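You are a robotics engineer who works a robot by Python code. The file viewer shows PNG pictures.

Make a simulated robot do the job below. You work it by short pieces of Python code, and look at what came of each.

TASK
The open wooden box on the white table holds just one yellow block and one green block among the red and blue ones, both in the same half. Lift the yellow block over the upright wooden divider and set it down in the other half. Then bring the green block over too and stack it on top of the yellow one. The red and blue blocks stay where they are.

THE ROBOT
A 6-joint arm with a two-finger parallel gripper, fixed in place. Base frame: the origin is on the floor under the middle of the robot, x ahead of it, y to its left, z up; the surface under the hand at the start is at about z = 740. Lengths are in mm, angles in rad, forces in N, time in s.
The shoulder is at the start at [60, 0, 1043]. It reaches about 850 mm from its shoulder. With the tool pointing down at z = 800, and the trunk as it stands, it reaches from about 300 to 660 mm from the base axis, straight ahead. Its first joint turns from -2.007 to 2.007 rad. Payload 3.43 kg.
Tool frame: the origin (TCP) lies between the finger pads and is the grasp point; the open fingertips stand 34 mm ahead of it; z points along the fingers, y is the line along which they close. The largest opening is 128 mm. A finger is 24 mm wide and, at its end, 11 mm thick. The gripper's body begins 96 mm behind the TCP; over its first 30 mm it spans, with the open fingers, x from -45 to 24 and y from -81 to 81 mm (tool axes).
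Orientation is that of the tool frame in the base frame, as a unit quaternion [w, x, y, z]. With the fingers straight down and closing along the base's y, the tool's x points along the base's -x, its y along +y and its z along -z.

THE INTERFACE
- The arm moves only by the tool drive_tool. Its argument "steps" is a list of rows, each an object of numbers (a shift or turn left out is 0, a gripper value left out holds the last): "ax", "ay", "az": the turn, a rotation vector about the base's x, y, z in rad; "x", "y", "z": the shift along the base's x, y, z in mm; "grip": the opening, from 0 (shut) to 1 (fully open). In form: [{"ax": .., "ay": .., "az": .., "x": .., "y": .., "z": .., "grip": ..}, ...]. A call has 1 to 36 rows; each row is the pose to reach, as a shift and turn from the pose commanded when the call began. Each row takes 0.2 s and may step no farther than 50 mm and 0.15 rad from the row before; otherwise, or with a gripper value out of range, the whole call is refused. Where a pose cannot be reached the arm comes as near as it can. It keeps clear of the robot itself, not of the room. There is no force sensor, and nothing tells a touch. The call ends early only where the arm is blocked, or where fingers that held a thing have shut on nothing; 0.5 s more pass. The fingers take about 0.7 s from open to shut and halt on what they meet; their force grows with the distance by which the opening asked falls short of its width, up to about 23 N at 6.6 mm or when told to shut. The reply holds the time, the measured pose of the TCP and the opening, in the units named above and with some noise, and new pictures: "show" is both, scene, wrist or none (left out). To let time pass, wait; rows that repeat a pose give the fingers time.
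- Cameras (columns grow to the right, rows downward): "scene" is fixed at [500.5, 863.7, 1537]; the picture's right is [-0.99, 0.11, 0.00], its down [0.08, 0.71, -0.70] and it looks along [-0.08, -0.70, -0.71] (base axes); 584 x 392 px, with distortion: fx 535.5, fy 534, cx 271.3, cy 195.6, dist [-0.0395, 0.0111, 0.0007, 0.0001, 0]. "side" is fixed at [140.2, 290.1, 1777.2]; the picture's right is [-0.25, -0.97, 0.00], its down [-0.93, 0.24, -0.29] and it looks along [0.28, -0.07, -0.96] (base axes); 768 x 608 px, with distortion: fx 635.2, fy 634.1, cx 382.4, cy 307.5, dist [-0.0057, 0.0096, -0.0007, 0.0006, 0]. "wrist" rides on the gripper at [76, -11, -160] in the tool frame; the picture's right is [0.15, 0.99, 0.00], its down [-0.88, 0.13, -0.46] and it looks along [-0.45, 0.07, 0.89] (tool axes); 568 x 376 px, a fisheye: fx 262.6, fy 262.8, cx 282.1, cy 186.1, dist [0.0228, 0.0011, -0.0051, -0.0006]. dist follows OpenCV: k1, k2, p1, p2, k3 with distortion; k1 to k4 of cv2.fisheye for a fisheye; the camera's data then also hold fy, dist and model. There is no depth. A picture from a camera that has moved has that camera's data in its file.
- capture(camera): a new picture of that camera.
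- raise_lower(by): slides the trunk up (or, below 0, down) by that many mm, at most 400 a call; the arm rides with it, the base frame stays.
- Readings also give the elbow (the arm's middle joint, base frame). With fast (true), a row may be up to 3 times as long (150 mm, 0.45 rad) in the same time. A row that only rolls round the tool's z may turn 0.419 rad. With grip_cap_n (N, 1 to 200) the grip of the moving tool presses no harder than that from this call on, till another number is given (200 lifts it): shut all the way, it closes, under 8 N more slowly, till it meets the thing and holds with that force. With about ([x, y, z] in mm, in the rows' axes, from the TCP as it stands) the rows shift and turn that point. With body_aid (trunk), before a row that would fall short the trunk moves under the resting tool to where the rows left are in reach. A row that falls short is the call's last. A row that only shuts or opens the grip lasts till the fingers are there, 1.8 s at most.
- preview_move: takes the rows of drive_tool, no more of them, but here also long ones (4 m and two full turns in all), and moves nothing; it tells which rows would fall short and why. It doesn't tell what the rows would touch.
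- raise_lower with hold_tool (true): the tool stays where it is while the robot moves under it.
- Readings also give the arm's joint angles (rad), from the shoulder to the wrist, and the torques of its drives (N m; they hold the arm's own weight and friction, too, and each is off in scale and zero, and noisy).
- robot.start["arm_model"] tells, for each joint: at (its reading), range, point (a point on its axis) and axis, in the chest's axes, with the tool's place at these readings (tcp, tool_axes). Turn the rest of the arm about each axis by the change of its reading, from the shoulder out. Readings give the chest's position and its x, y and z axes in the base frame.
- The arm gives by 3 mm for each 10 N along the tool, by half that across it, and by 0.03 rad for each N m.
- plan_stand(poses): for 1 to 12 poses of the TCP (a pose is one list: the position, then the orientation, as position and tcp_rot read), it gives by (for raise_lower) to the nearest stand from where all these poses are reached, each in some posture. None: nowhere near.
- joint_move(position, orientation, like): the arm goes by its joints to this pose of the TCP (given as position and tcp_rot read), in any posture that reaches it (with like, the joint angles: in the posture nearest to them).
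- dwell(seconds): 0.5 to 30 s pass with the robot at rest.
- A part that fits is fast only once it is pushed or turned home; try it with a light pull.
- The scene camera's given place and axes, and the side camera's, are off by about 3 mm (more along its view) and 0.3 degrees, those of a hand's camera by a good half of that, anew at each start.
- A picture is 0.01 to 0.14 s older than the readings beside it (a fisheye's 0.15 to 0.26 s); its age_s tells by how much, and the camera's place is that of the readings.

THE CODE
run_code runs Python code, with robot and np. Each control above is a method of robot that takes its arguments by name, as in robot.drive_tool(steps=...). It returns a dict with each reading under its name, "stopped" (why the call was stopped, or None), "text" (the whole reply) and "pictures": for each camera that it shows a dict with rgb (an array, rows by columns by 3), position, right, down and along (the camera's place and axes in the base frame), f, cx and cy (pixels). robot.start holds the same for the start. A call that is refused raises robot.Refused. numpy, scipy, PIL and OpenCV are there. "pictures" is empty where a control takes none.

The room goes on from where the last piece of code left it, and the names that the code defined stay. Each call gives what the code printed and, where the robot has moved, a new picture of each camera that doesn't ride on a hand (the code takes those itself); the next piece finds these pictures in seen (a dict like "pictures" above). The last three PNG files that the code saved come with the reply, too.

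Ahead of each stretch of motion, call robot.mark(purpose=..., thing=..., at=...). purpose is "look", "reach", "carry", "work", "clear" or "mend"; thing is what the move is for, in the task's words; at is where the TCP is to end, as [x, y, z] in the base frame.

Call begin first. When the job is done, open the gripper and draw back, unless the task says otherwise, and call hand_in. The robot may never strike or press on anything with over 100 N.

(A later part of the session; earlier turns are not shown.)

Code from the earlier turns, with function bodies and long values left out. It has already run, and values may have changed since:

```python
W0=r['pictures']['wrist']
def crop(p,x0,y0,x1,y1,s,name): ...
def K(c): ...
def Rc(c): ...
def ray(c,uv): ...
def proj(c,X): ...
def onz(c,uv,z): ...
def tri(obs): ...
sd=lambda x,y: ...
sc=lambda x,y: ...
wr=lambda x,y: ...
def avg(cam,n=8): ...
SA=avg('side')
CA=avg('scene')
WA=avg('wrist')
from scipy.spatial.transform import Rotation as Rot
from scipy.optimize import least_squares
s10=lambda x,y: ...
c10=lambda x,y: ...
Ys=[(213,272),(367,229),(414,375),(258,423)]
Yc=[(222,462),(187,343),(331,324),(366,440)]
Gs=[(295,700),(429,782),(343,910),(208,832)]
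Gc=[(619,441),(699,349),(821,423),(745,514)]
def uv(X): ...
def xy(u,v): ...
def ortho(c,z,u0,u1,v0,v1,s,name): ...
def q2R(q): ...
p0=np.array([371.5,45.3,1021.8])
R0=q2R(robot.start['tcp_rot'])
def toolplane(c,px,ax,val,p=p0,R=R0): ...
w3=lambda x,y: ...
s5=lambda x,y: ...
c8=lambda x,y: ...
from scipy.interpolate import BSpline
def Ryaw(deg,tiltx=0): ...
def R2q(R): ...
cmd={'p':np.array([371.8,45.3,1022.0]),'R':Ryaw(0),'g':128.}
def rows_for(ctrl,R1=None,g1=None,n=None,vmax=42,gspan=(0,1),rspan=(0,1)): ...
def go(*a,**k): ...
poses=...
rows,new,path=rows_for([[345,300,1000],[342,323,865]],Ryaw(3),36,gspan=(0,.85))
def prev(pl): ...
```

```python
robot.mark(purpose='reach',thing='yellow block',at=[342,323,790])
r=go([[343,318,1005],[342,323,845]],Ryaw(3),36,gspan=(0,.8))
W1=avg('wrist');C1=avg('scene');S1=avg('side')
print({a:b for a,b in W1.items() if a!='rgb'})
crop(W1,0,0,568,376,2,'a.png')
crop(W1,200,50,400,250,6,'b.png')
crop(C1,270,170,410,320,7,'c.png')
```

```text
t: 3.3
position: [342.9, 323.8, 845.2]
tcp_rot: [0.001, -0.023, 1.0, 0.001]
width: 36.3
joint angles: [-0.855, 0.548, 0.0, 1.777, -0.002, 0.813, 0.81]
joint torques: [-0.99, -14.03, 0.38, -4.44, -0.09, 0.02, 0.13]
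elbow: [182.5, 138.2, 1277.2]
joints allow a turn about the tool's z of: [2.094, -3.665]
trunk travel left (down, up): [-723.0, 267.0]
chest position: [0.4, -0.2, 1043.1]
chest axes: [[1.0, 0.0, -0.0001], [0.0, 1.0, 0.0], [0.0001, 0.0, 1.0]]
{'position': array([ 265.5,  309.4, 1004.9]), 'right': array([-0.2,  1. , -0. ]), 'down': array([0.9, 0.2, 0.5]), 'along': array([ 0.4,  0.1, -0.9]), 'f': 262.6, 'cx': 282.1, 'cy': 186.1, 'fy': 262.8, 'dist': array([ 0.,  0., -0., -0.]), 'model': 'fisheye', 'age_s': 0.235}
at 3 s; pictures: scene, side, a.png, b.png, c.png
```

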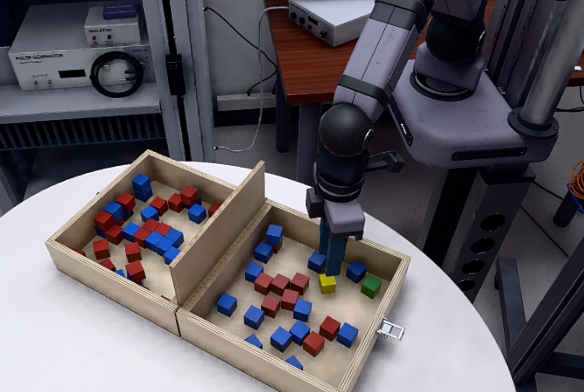

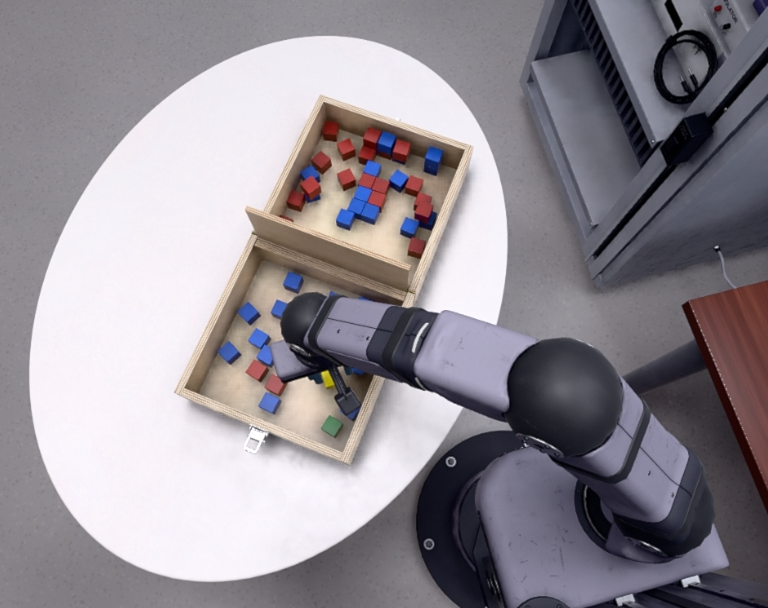

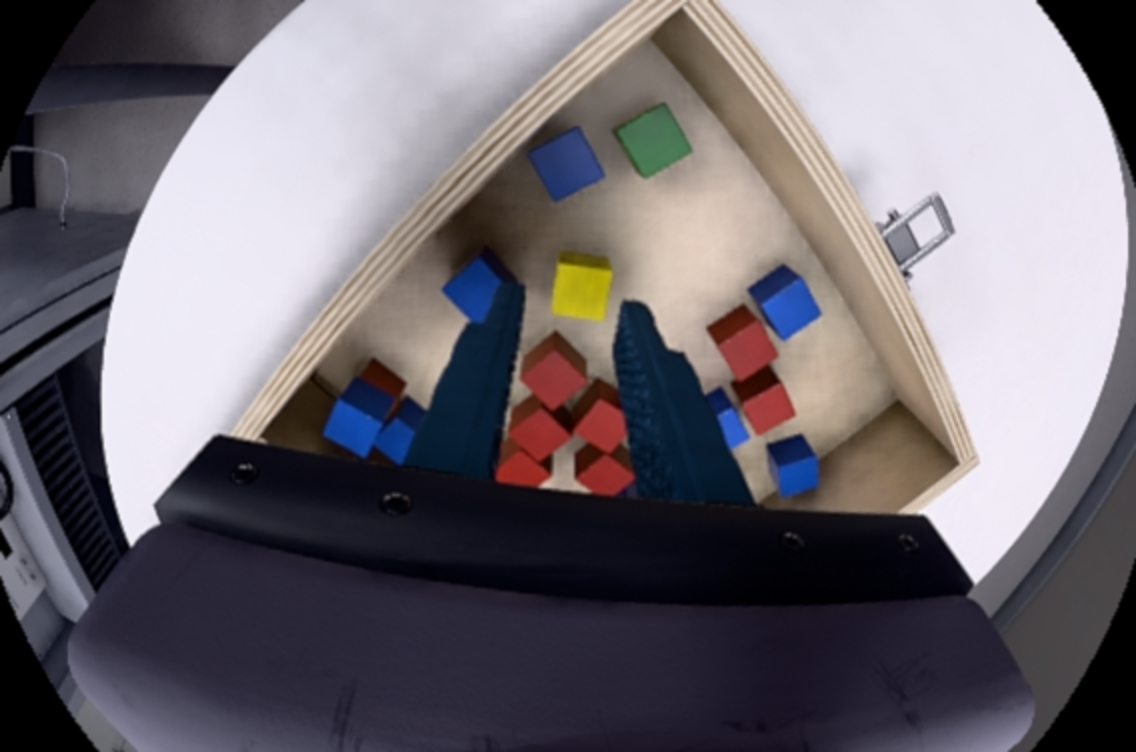

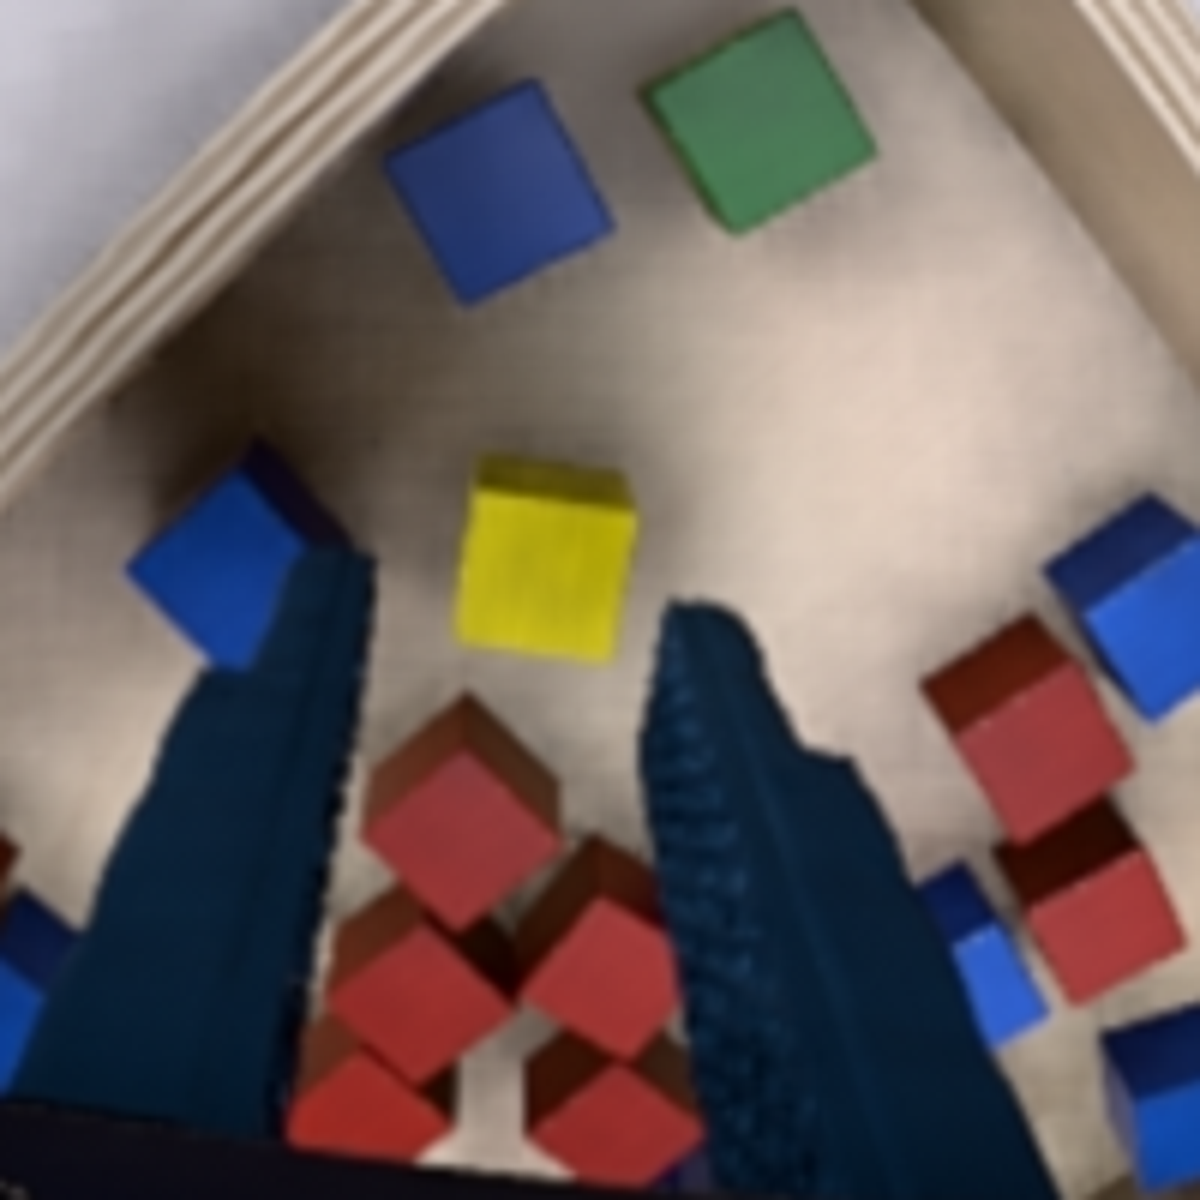

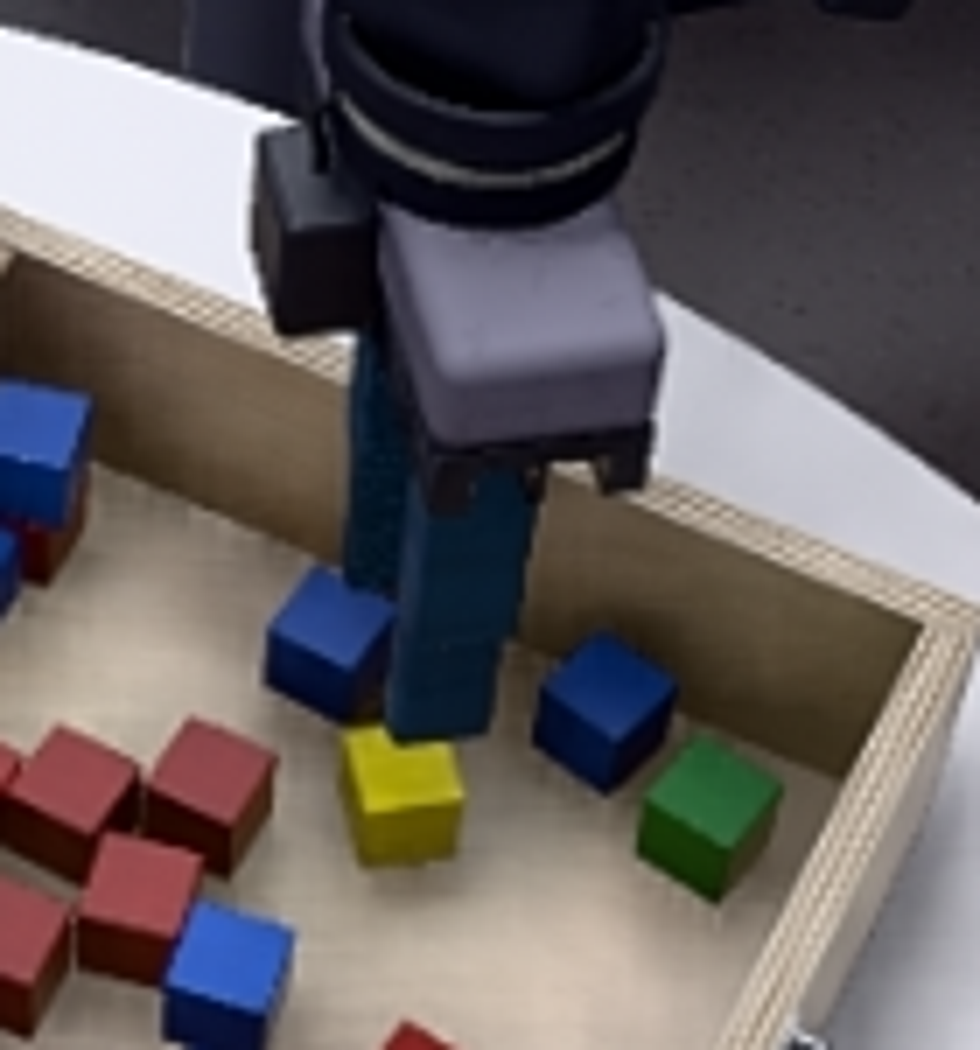

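```python
np.set_printoptions(precision=2,suppress=True)
def cz(x0,y0,s): return lambda x,y:np.array([x0+(x+.5)/s-.5,y0+(y+.5)/s-.5])
w6=cz(200,50,6); c7=cz(270,170,7)
# tool pose from averaged wrist camera data
Rct=Rc(WA)@R0; 
def toolpose(W):
    R=Rc(W).T@Rct; return W['position']-R@tcam,R
tcam=R0.T@(W0['position']-np.array(robot.start['position'])); print(tcam, q2R(r['tcp_rot']).T@(W1['position']-np.array(r['position'])))
tcam=np.array([76.1,-11.1,-160.4])
p1,R1=toolpose(W1); p0,_=toolpose(WA); print(p0,p1,Rot.from_matrix(R1@R0.T).as_rotvec(degrees=True))
Yw=[(612,662),(455,642),(470,489),(637,509)]; Gw=[(735,237),(648,95),(795,6),(878,152)]
for z in (770,773,776):
  for a in (Yw,Gw):
    X=np.array([onz(W1,w6(*q),z) for q in a]); d=np.roll(X,-1,0)-X
    print(z,X.mean(0),np.linalg.norm(d,axis=1),np.degrees(np.arctan2(d[:,1],d[:,0]))%90)
for q in [(376,558),(668,599),(640,745)]: print(toolplane(W1,w6(*q),2,34,p1,R1))
for q in [(432,77),(431,155),(920,149),(901,222)]: print(toolplane(WA,w3(*q),2,34,p0,R0))
for q in [(388,738),(490,735)]: print(toolplane(C1,c7(*q),2,33,p1,R1))
print(toolplane(C1,c7(345,585),2,34,p1,R1))
crop(WA,400,40,540,200,7,'a.png')
crop(W1,260,0,400,110,8,'b.png')
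```

```text
[  75.5  -11.1 -161.2] [  77.65  -10.51 -159.88]
[ 371.8   45.3 1022.2] [341.25 324.09 844.63] [ 0.   -0.09  2.7 ]
770 [340.98 331.84 770.  ] [25.34 25.32 25.93 25.69] [3.38 5.31 4.23 3.98]
770 [265.38 349.16 770.  ] [24.61 25.27 24.77 25.02] [43.82 44.81 43.25 44.46]
773 [340.02 331.55 773.  ] [25.02 25.   25.6  25.36] [3.38 5.31 4.23 3.98]
773 [265.38 348.65 773.  ] [24.29 24.95 24.45 24.7 ] [43.82 44.81 43.25 44.46]
776 [339.06 331.26 776.  ] [24.7  24.67 25.27 25.03] [3.38 5.31 4.23 3.98]
776 [265.39 348.15 776.  ] [23.98 24.62 24.14 24.38] [43.82 44.81 43.25 44.46]
[ 12.59 -17.31  34.  ]
[12.6  21.04 34.  ]
[-8.58 21.22 34.  ]
[ 12.74 -64.05  34.  ]
[ -9.47 -63.65  34.  ]
[11.72 68.01 34.  ]
[-10.69  68.68  34.  ]
[-12.44  18.53  33.  ]
[11.76 21.49 33.  ]
[-12.16 -29.32  34.  ]
at 3 s; pictures: a.png, b.png
```

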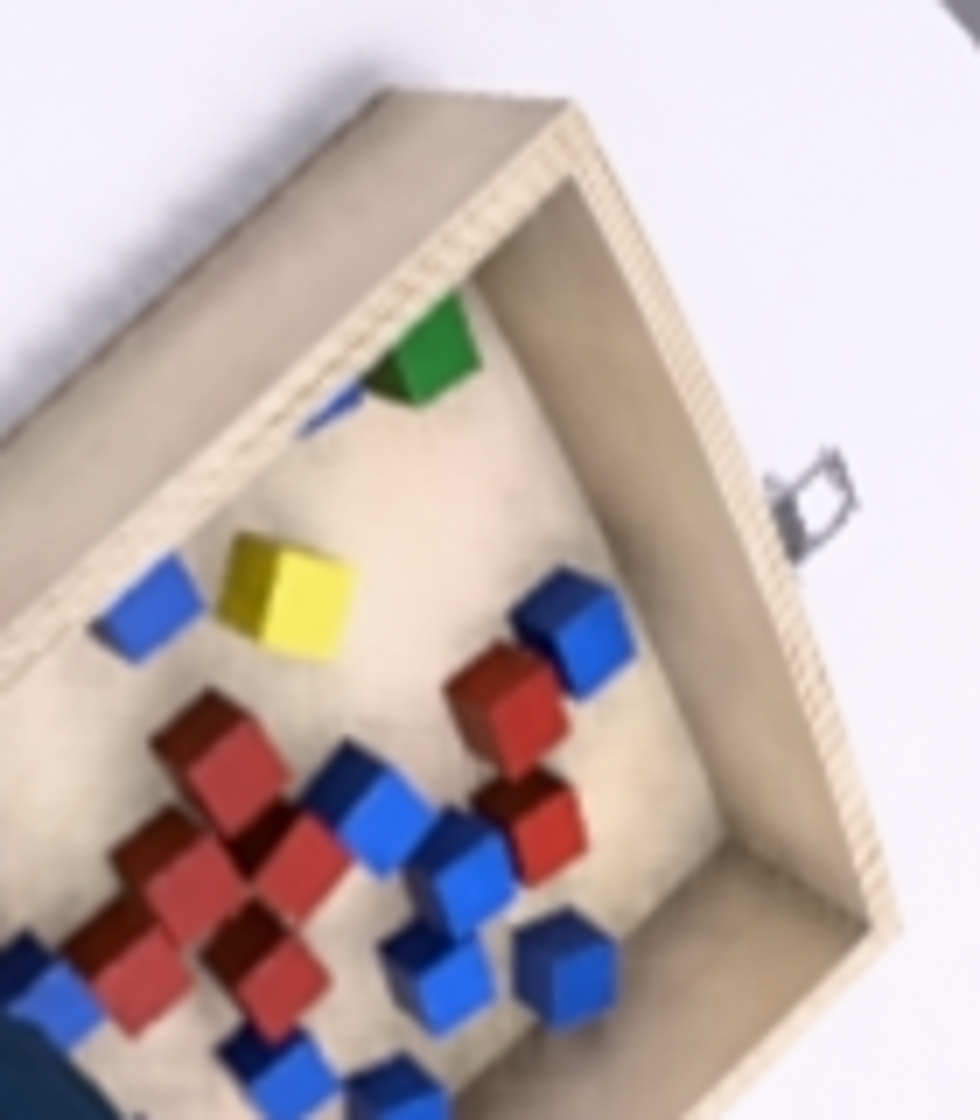

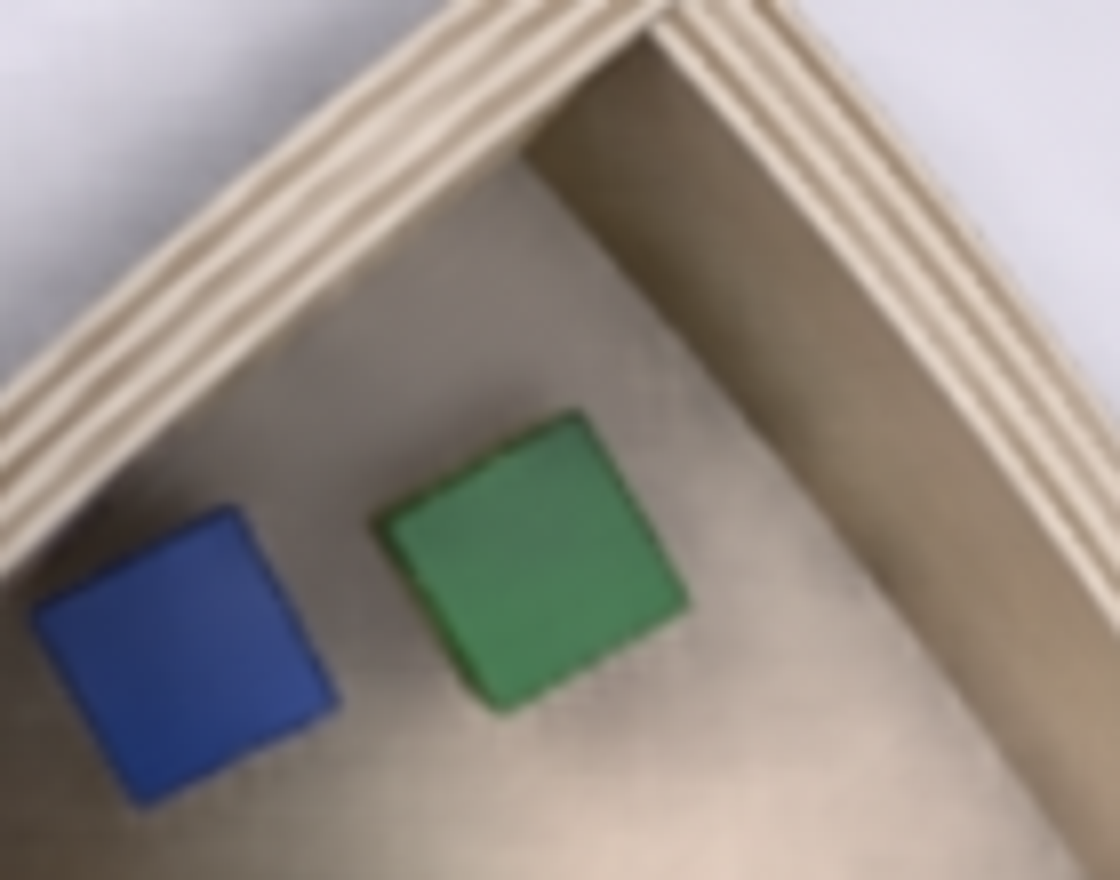

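```python
a7=cz(400,40,7); b8=cz(260,0,8); f7=cz(270,150,7)
obs={}
def add(k,*o): obs.setdefault(k,[]).extend(o)
for i in range(4):
    add('Y%d'%i,('S',s10(*Ys[i])),('C',c10(*Yc[i])),('W1',w6(*Yw[i])))
    add('G%d'%i,('S',s10(*Gs[i])),('C',c10(*Gc[i])),('W1',w6(*Gw[i])))
for i,q in enumerate([(334,660),(263,647),(285,550),(357,565)]): add('Y%d'%i,('W0',a7(*q)))
add('G0',('W0',a7(421,407)));add('G3',('W0',a7(484,366)))
add('inner',('S',s10(424,1072)),('C',c10(1017,192)),('W0',a7(572,177)),('W1',b8(647,30)))
add('outer',('S',s10(478,1190)),('C',c10(1113,173)),('W0',a7(574,100)))
add('B0',('S',s10(493,527)),('C',c10(468,282)),('W1',w6(467,306)))
add('B3',('S',s10(397,653)),('C',c10(577,356)),('W1',w6(617,228)))
add('B2',('S',s10(521,747)),('C',c10(671,273)),('W1',w6(535,78)))
add('Yb2',('W1',w6(479,455)),('W0',a7(237,532)))
add('Yb3',('W1',w6(625,472)),('C',c10(352,522)))
add('nl',('S',sd(44,936)),('W0',a7(903,932)),('W1',wr(979,462)))
add('nli',('S',sd(76,923)),('W0',a7(868,928)),('W1',wr(960,460)))
add('fr',('S',sd(939,199)),('C',sc(354,58)))
add('fl',('S',sd(482,44)),('C',sc(46,335)))
add('dl',('S',sd(259,386)),('C',sc(423,408)))
add('dr',('S',sd(750,565)),('C',sc(698,93)))
cams={'S':SA,'C':CA,'W0':WA,'W1':W1}
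known=[]
def kn(cam,px,p,R,t,s=1.): known.append((cam,px,p+R@np.array(t,float),s))
kn('W1',w6(376,558),p1,R1,[12,-18.6,34]);kn('W1',w6(668,599),p1,R1,[12,18.6,34])
kn('W0',w3(432,77),p0,R0,[12,-64.5,34]);kn('W0',w3(920,149),p0,R0,[12,64.5,34]);kn('W0',w3(431,155),p0,R0,[-12,-64.5,34],1.5);kn('W0',w3(901,222),p0,R0,[-12,64.5,34],1.5)
kn('C',c7(388,738),p1,R1,[-12,28,33]);kn('C',c7(490,735),p1,R1,[12,28,33]);kn('C',c7(345,585),p1,R1,[-12,-18.6,34])
kn('C',c8(285,853),p0,R0,[-12,74,33]);kn('C',c8(400,853),p0,R0,[12,74,33]);kn('C',c8(207,508),p0,R0,[-12,-64.5,34])
kn('S',s5(143,912),p0,R0,[12,64.5,34]);kn('S',s5(620,795),p0,R0,[12,-74,34],1.5)
def fix(c,kind,x):
    d=dict(c); i={'S':0,'C':6,'W':12}[kind[0]]; dp=x[i:i+3]; dr=x[i+3:i+6]; R=Rc(c)
    d['position']=c['position']+R.T@dp; Rn=Rot.from_rotvec(dr,degrees=True).as_matrix()@R
    d['right'],d['down'],d['along']=Rn; return d
def BA():
    global keys
    keys=list(obs); X0=np.array([tri([(cams[c],p) for c,p in obs[k]])[0] for k in keys])
    def res(x):
        cs={k:fix(c,k,x) for k,c in cams.items()}; X=x[18:].reshape(-1,3); r=[]
        for k,Xi in zip(keys,X):
            for c,p in obs[k]: r+=list((proj(cs[c],Xi)-p)/.4)
        for c,p,Xi,s in known: r+=list((proj(cs[c],Xi)-p)/(.8*s))
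        r+=list(x[:18]/np.array([3,3,5,.3,.3,.3]*2+[1.8,1.8,3,.18,.18,.18]))
        zz=np.array([X[i,2] for i,k in enumerate(keys) if len(k)==2 and k[0] in 'YGB']); r+=list((zz-zz.mean())/.4)
        zz=np.array([X[i,2] for i,k in enumerate(keys) if k in('inner','outer','nl','nli','fr','fl')]); r+=list((zz-zz.mean())/.7)
        return np.array(r)
    s=least_squares(res,np.r_[np.zeros(18),X0.ravel()],loss='soft_l1')
    sg=np.sqrt(np.diag(np.linalg.inv(s.jac.T@s.jac)))[18:].reshape(-1,3)
    print(s.cost,s.x[:18].reshape(3,6))
    return s.x[:18],dict(zip(keys,s.x[18:].reshape(-1,3))),sg
cal,XX,sg=BA()
for (k,v),s in zip(XX.items(),sg): print(k,v,s)
Yp=np.mean([XX['Y%d'%i] for i in range(4)],0);Gp=np.mean([XX['G%d'%i] for i in range(4)],0);print(Yp,Gp)
Sf=fix(SA,'S',cal)
print('blue1',[ (onz(Sf,s10(*q),Yp[2])-Yp)@Ryaw(3.5) for q in [(553,97),(486,233),(623,296)]])
print('red',(onz(fix(W1,'W',cal),w6(463,752),Yp[2])-Yp)@Ryaw(3.5))
```

```text
35.11038061763989 [[-1.01 -1.55 -1.55  0.19  0.31  0.1 ]
 [ 3.04  1.58 -0.25  0.32  0.09  0.13]
 [-1.68  0.66  3.37 -0.24  0.03  0.4 ]]
Y0 [353.37 343.35 769.94] [0.54 0.48 1.16]
G0 [284.06 346.21 769.99] [0.49 0.49 1.18]
Y1 [354.87 318.31 770.12] [0.54 0.47 1.17]
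G1 [266.52 329.07 770.04] [0.56 0.48 1.19]
Y2 [329.72 316.11 770.1 ] [0.52 0.51 1.18]
G2 [249.17 346.71 770.07] [0.52 0.49 1.18]
Y3 [327.93 341.48 769.94] [0.5  0.48 1.17]
G3 [266.79 363.75 770.  ] [0.48 0.52 1.17]
inner [218.99 337.13 817.93] [0.54 0.51 1.21]
outer [201.47 333.7  817.18] [0.77 0.68 1.2 ]
B0 [302.73 309.96 769.94] [0.49 0.48 1.19]
B3 [286.95 328.89 770.09] [0.49 0.48 1.19]
B2 [267.75 313.01 770.14] [0.49 0.47 1.2 ]
Yb2 [330.37 317.03 745.98] [0.65 0.55 1.86]
Yb3 [328.4  341.56 745.17] [0.57 0.51 1.58]
nl [369.4  564.38 817.39] [0.84 1.04 1.28]
nli [371.21 547.66 817.19] [1.06 1.02 1.36]
fr [660.61   3.05 817.75] [1.44 1.61 1.36]
fl [826.46 232.58 817.44] [1.79 1.39 1.3 ]
dl [590.22 388.7  920.03] [1.09 0.89 1.52]
dr [438.33 178.36 920.16] [0.74 0.89 1.43]
[341.48 329.81 770.02] [266.64 346.44 770.02]
blue1 [array([-24.  , -47.72,   0.  ]), array([ -5.88, -30.81,   0.  ]), array([ 10.75, -48.76,   0.  ])]
red [-31.32  -8.56   0.  ]
at 3 s; pictures: none, as the robot has not moved
```

```python
robot.mark(purpose='reach',thing='yellow block',at=[341.5,329.5,785.5])
r=go([[341.5,329.5,828],[341.5,329.5,812],[341.5,329.5,785.5]],Ryaw(4.2),33,n=6,gspan=(0,.05))
W2=avg('wrist');C2=avg('scene')
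print(toolpose(W2)[0])
crop(W2,200,80,400,260,6,'b.png')
crop(C2,280,220,400,320,8,'c.png')
```

```text
t: 5.0
position: [341.5, 329.3, 786.8]
tcp_rot: [0.001, -0.036, 0.999, -0.001]
width: 32.8
joint angles: [-0.864, 0.689, 0.0, 1.773, -0.003, 0.681, 0.791]
joint torques: [-0.52, -14.95, 0.46, -4.05, -0.13, 0.03, 0.08]
elbow: [198.8, 165.2, 1248.9]
joints allow a turn about the tool's z of: [2.094, -3.665]
trunk travel left (down, up): [-723.0, 267.0]
chest position: [0.4, -0.1, 1043.1]
chest axes: [[1.0, 0.0, -0.0001], [0.0, 1.0, -0.0001], [0.0001, 0.0001, 1.0]]
[341.95 328.47 784.69]
at 5 s; pictures: scene, side, b.png, c.png
```

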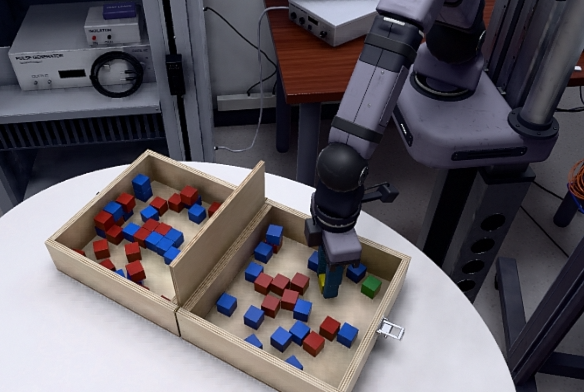

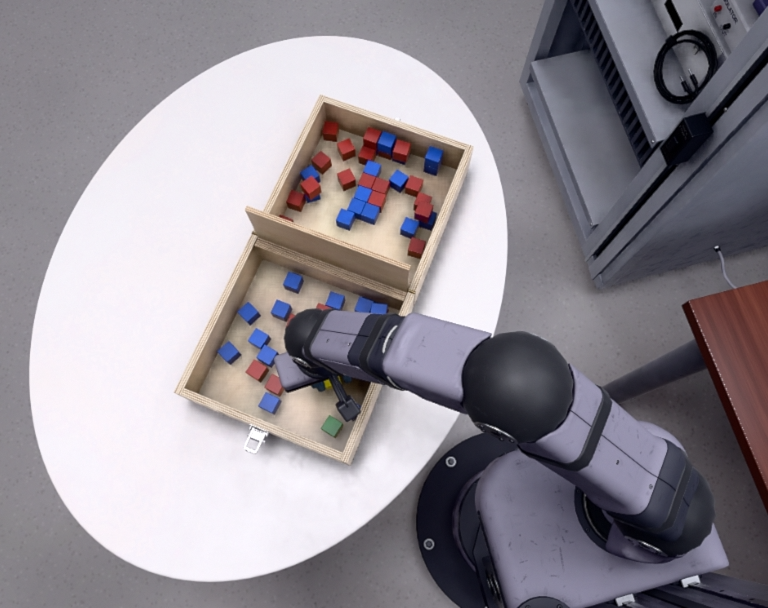

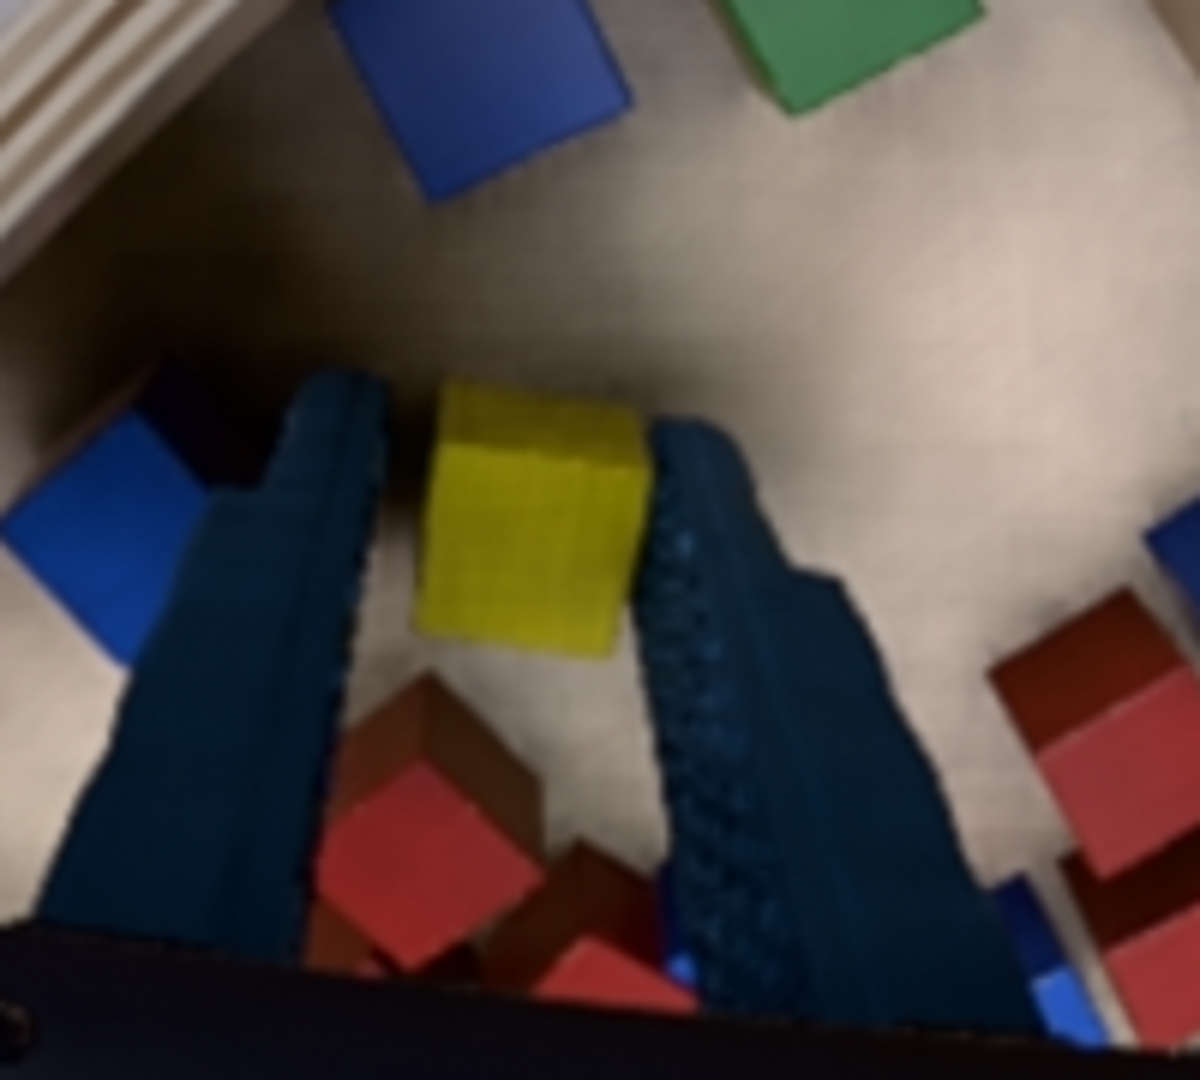

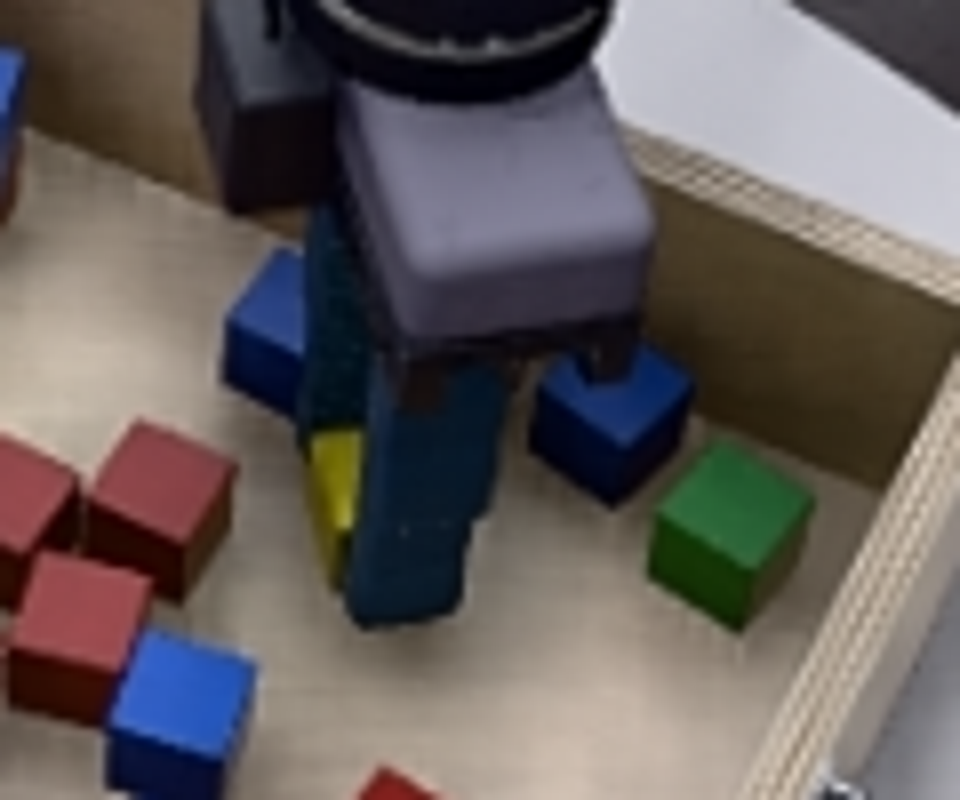

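```python
r=robot.drive_tool(steps=[{'grip':0}]); cmd['g']=0; print(r['text'])
W3=avg('wrist');C3=avg('scene');S3=avg('side')
crop(W3,200,80,400,260,5,'a.png')
crop(C3,340,160,410,220,10,'b.png')
crop(S3,310,360,380,430,10,'c.png')
O=np.array([200.7,331.0])
def B(u,v,z): return [*xy(u,v),z]
print(uv(cmd['p']),uv(XX['dl']),uv(XX['dr']),uv(XX['inner']),uv(Gp))
ctrl=[[341.5,329.5,880],B(170,85,1010),B(365,98,1025),B(365,98,930),B(365,98,850)]
rows,new,path=rows_for(ctrl,Ryaw(-35.5),rspan=(.12,.7))
for p in path: print(uv(p),p[2].round())
print(robot.preview_move(steps=rows)['text'])
```

```text
t: 5.5
position: [341.2, 329.0, 787.3]
tcp_rot: [0.001, -0.036, 0.999, -0.001]
width: 24.5
joint angles: [-0.864, 0.688, 0.0, 1.775, -0.003, 0.681, 0.792]
joint torques: [-0.56, -14.32, 0.31, -4.0, -0.07, 0.08, 0.1]
elbow: [198.8, 165.2, 1248.9]
joints allow a turn about the tool's z of: [2.094, -3.665]
trunk travel left (down, up): [-723.0, 267.0]
chest position: [0.3, -0.2, 1043.1]
chest axes: [[1.0, 0.0, 0.0], [0.0, 1.0, 0.0], [0.0, 0.0, 1.0]]
[115.47  80.58] [283.52 273.27] [282.09  13.83] [11.33 15.62] [44.7  50.87]
[115.48  80.58] 789.0
[115.63  80.6 ] 800.0
[116.25  80.65] 817.0
[117.85  80.78] 839.0
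[121.15  81.04] 866.0
[127.02  81.52] 896.0
[136.57  82.29] 929.0
[151.88  83.5 ] 962.0
[178.57  85.44] 990.0
[213.98  87.89] 1007.0
[252.99  90.53] 1016.0
[292.53  93.17] 1019.0
[330.78  95.72] 1014.0
[360.75  97.72] 995.0
[365.  98.] 961.0
[365.  98.] 930.0
[365.  98.] 903.0
[365.  98.] 881.0
[365.  98.] 864.0
[365.  98.] 854.0
[365.  98.] 850.0
every row is in reach
at 6 s; pictures: scene, side, a.png, b.png, c.png
```

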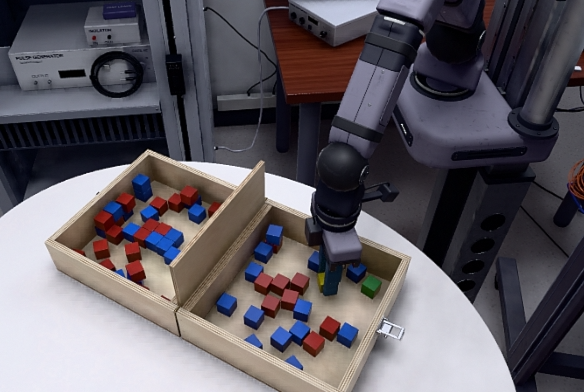

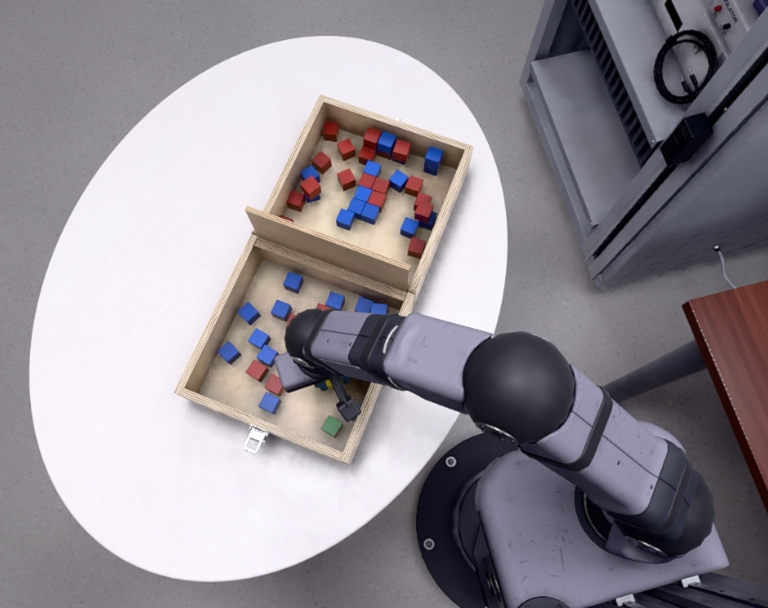

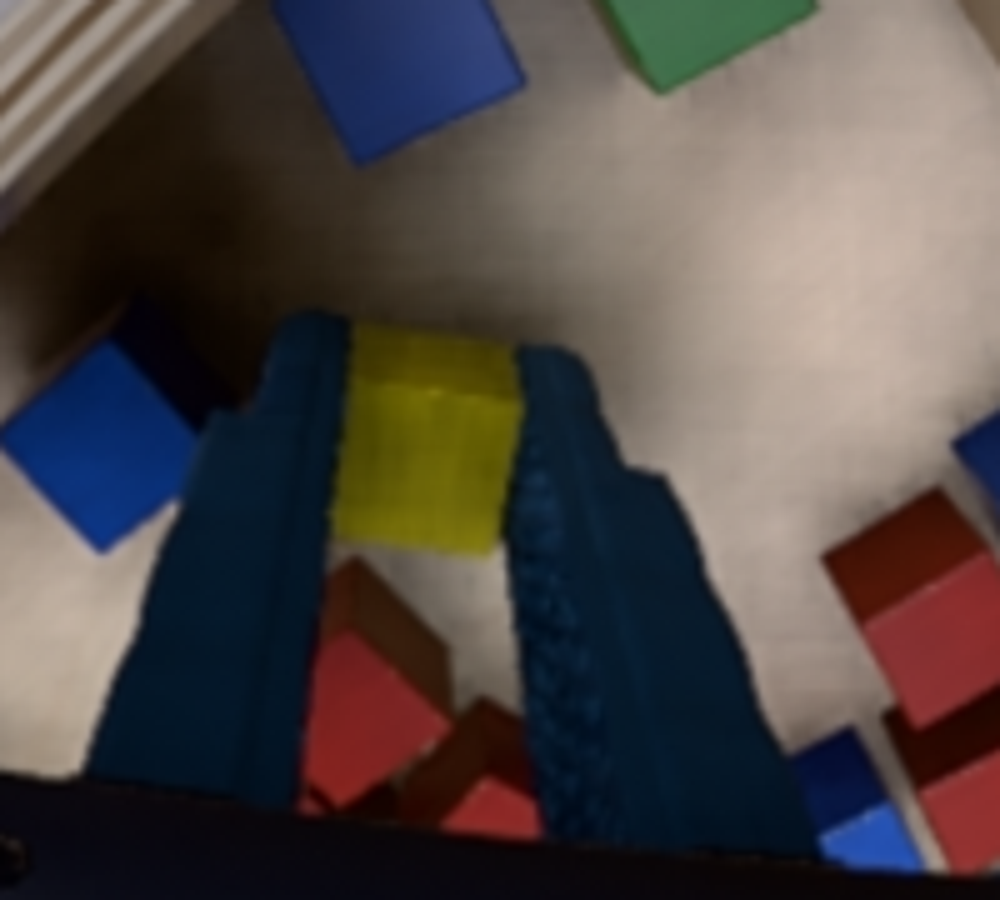

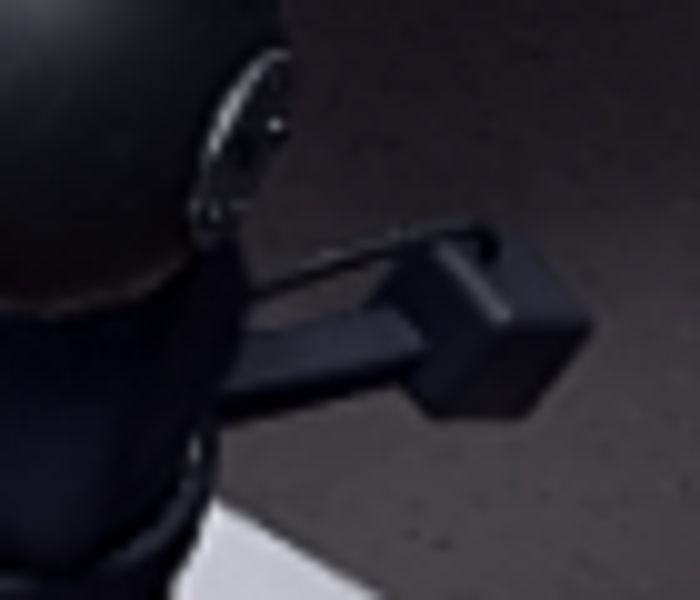

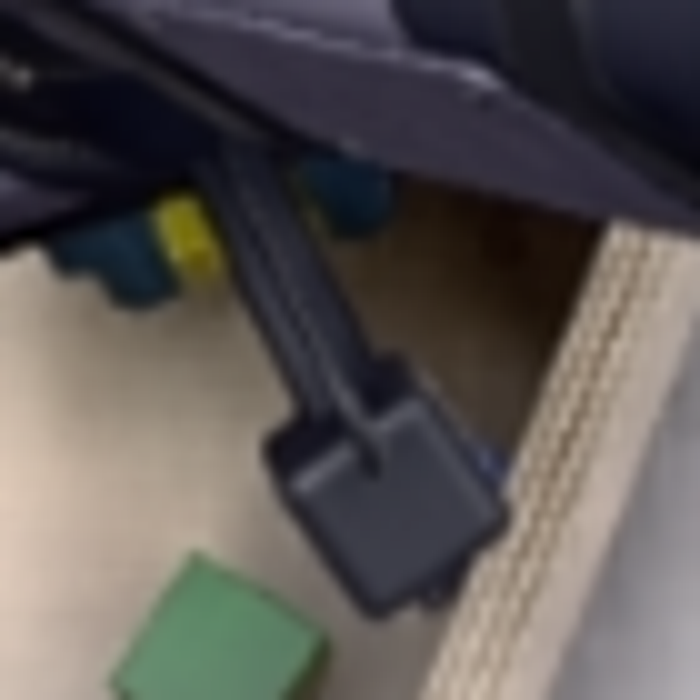

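```python
p3,R3=toolpose(W3);print(p3)
Cf=fix(C3,'C',cal);q=cz(340,160,10)
for a in [(520,418),(430,418),(220,428),(395,385)]: print(toolplane(Cf,q(*a),1,0,p3,R3))
robot.mark(purpose='carry',thing='yellow block',at=[float(a) for a in B(365,98,785)])
ctrl=[[341.5,329.5,880],B(170,85,1000),B(360,98,1015),B(365,98,925),B(365,98,835)]
r=go(ctrl,Ryaw(-35.5),rspan=(.12,.7))
W4=avg('wrist');C4=avg('scene')
print(toolpose(W4)[0],cmd['p'])
crop(W4,0,0,568,376,2,'a.png')
crop(W4,200,80,400,260,5,'b.png')
crop(C4,140,80,320,300,4,'c.png')
```

```text
[340.65 329.09 785.09]
[  87.18    0.   -162.49]
[  72.33    0.   -165.31]
[  38.55    0.   -169.55]
[  65.49    0.   -173.81]
t: 9.8
position: [554.8, 199.0, 834.4]
tcp_rot: [-0.002, 0.303, 0.953, -0.001]
width: 24.5
joint angles: [-0.384, 0.888, 0.0, 1.192, 0.0, 1.063, 0.998]
joint torques: [-0.67, -18.07, 0.24, -5.21, -0.08, 0.02, 0.07]
elbow: [294.7, 94.3, 1203.9]
joints allow a turn about the tool's z of: [1.92, -4.014]
trunk travel left (down, up): [-723.0, 267.0]
chest position: [0.3, -0.2, 1043.1]
chest axes: [[1.0, 0.0, 0.0], [0.0, 1.0, 0.0], [0.0, 0.0, 1.0]]
[554.57 199.98 835.15] [554.72 198.7  835.  ]
at 10 s; pictures: scene, side, a.png, b.png, c.png
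```

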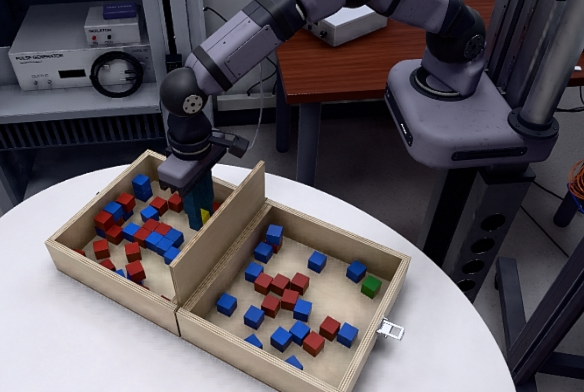

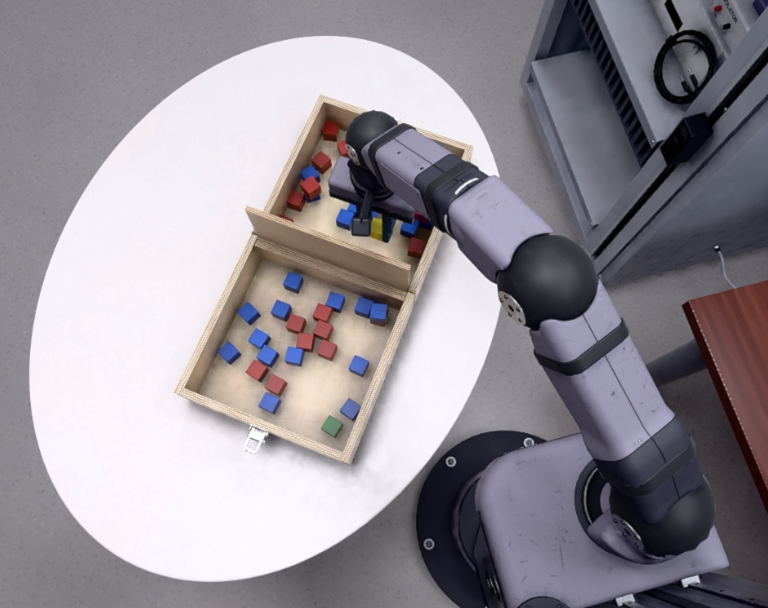

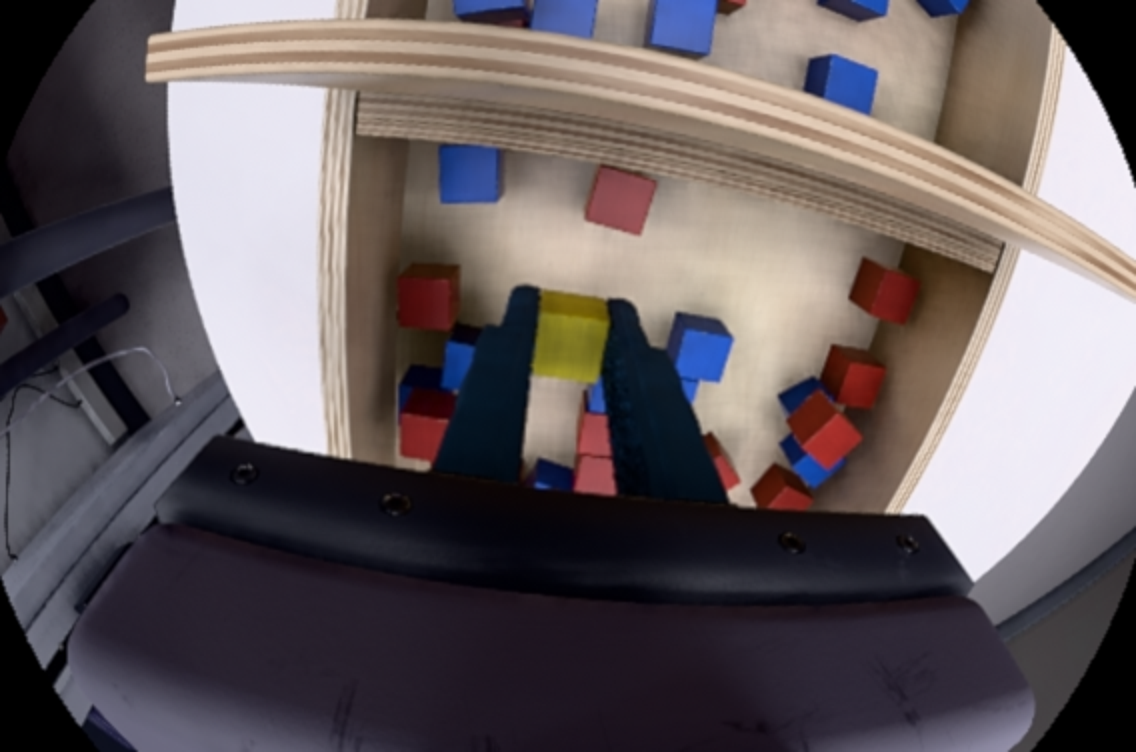

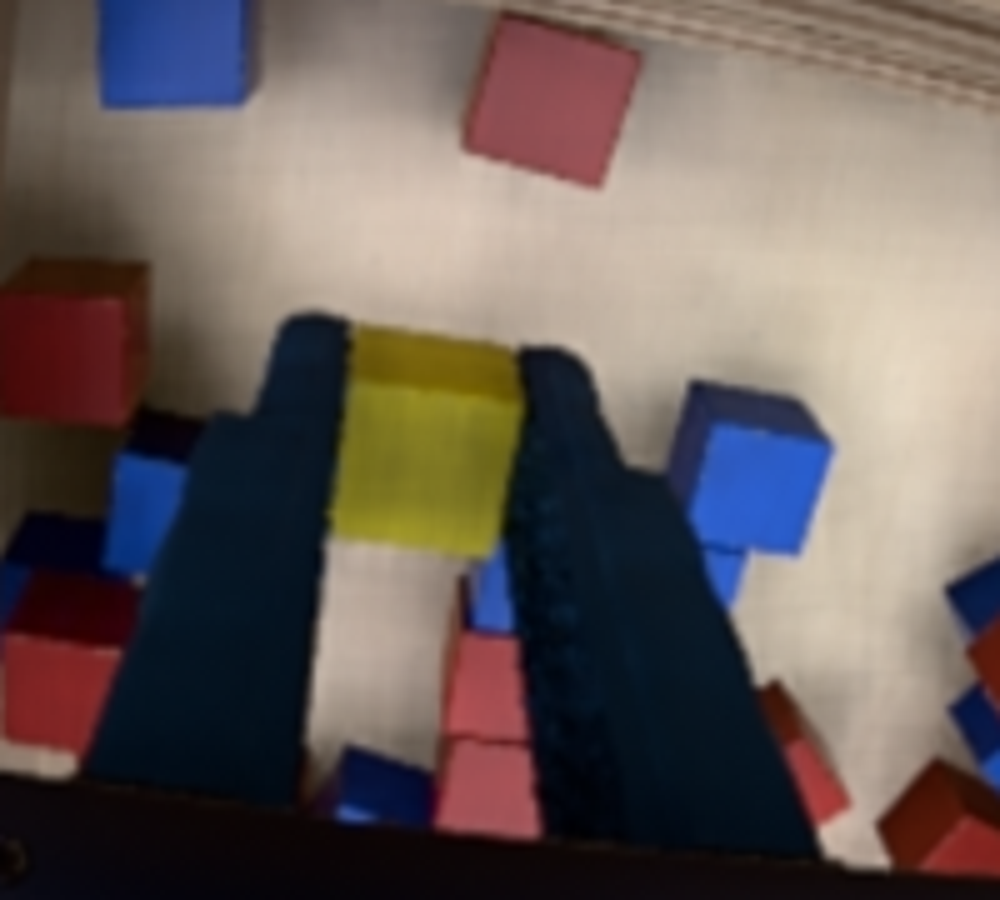

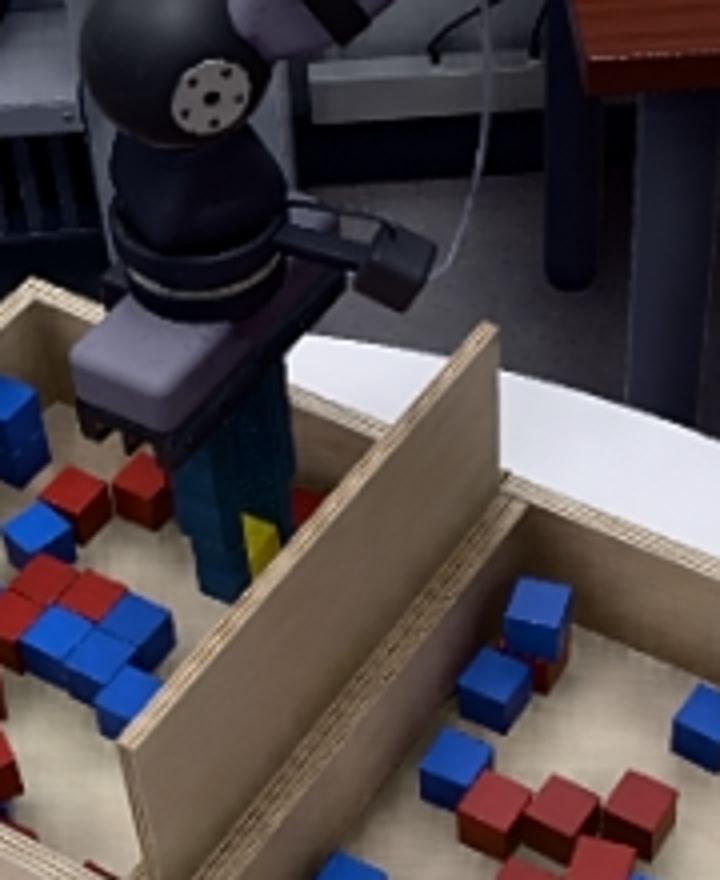

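```python
w5=cz(200,80,5);Wf=fix(W4,'W',cal)
for n,a in [('red',(465,150)),('red',(604,190)),('blue',(245,107)),('red2',(122,428)),('blue3',(708,422)),('blue4',(120,452)),('blue5',(470,628))]: print(n,uv(onz(Wf,w5(*a),770)))
print('divider',uv(onz(Wf,wr(600,85),920)),uv(onz(Wf,wr(600,42),920)))
p4,R4=toolpose(W4)
H=np.array([toolplane(Wf,w5(*a),2,15,p4,R4) for a in [(348,378),(526,401),(494,557),(329,536)]]);print(H,H.mean(0))
ortho(Wf,770,280,460,0,200,4,'a.png');
```

```text
red [328.98 100.35]
red [331.73 125.16]
blue [327.19  62.34]
red2 [389.35  46.16]
blue3 [370.81 153.51]
blue4 [394.29  46.1 ]
blue5 [421.32 117.57]
divider [284.56  89.61] [278.71  88.64]
[[  9.5  -12.38  15.  ]
 [  9.94  12.88  15.  ]
 [-15.25  12.82  15.  ]
 [-15.53 -11.92  15.  ]] [-2.83  0.35 15.  ]
at 10 s; pictures: a.png
```

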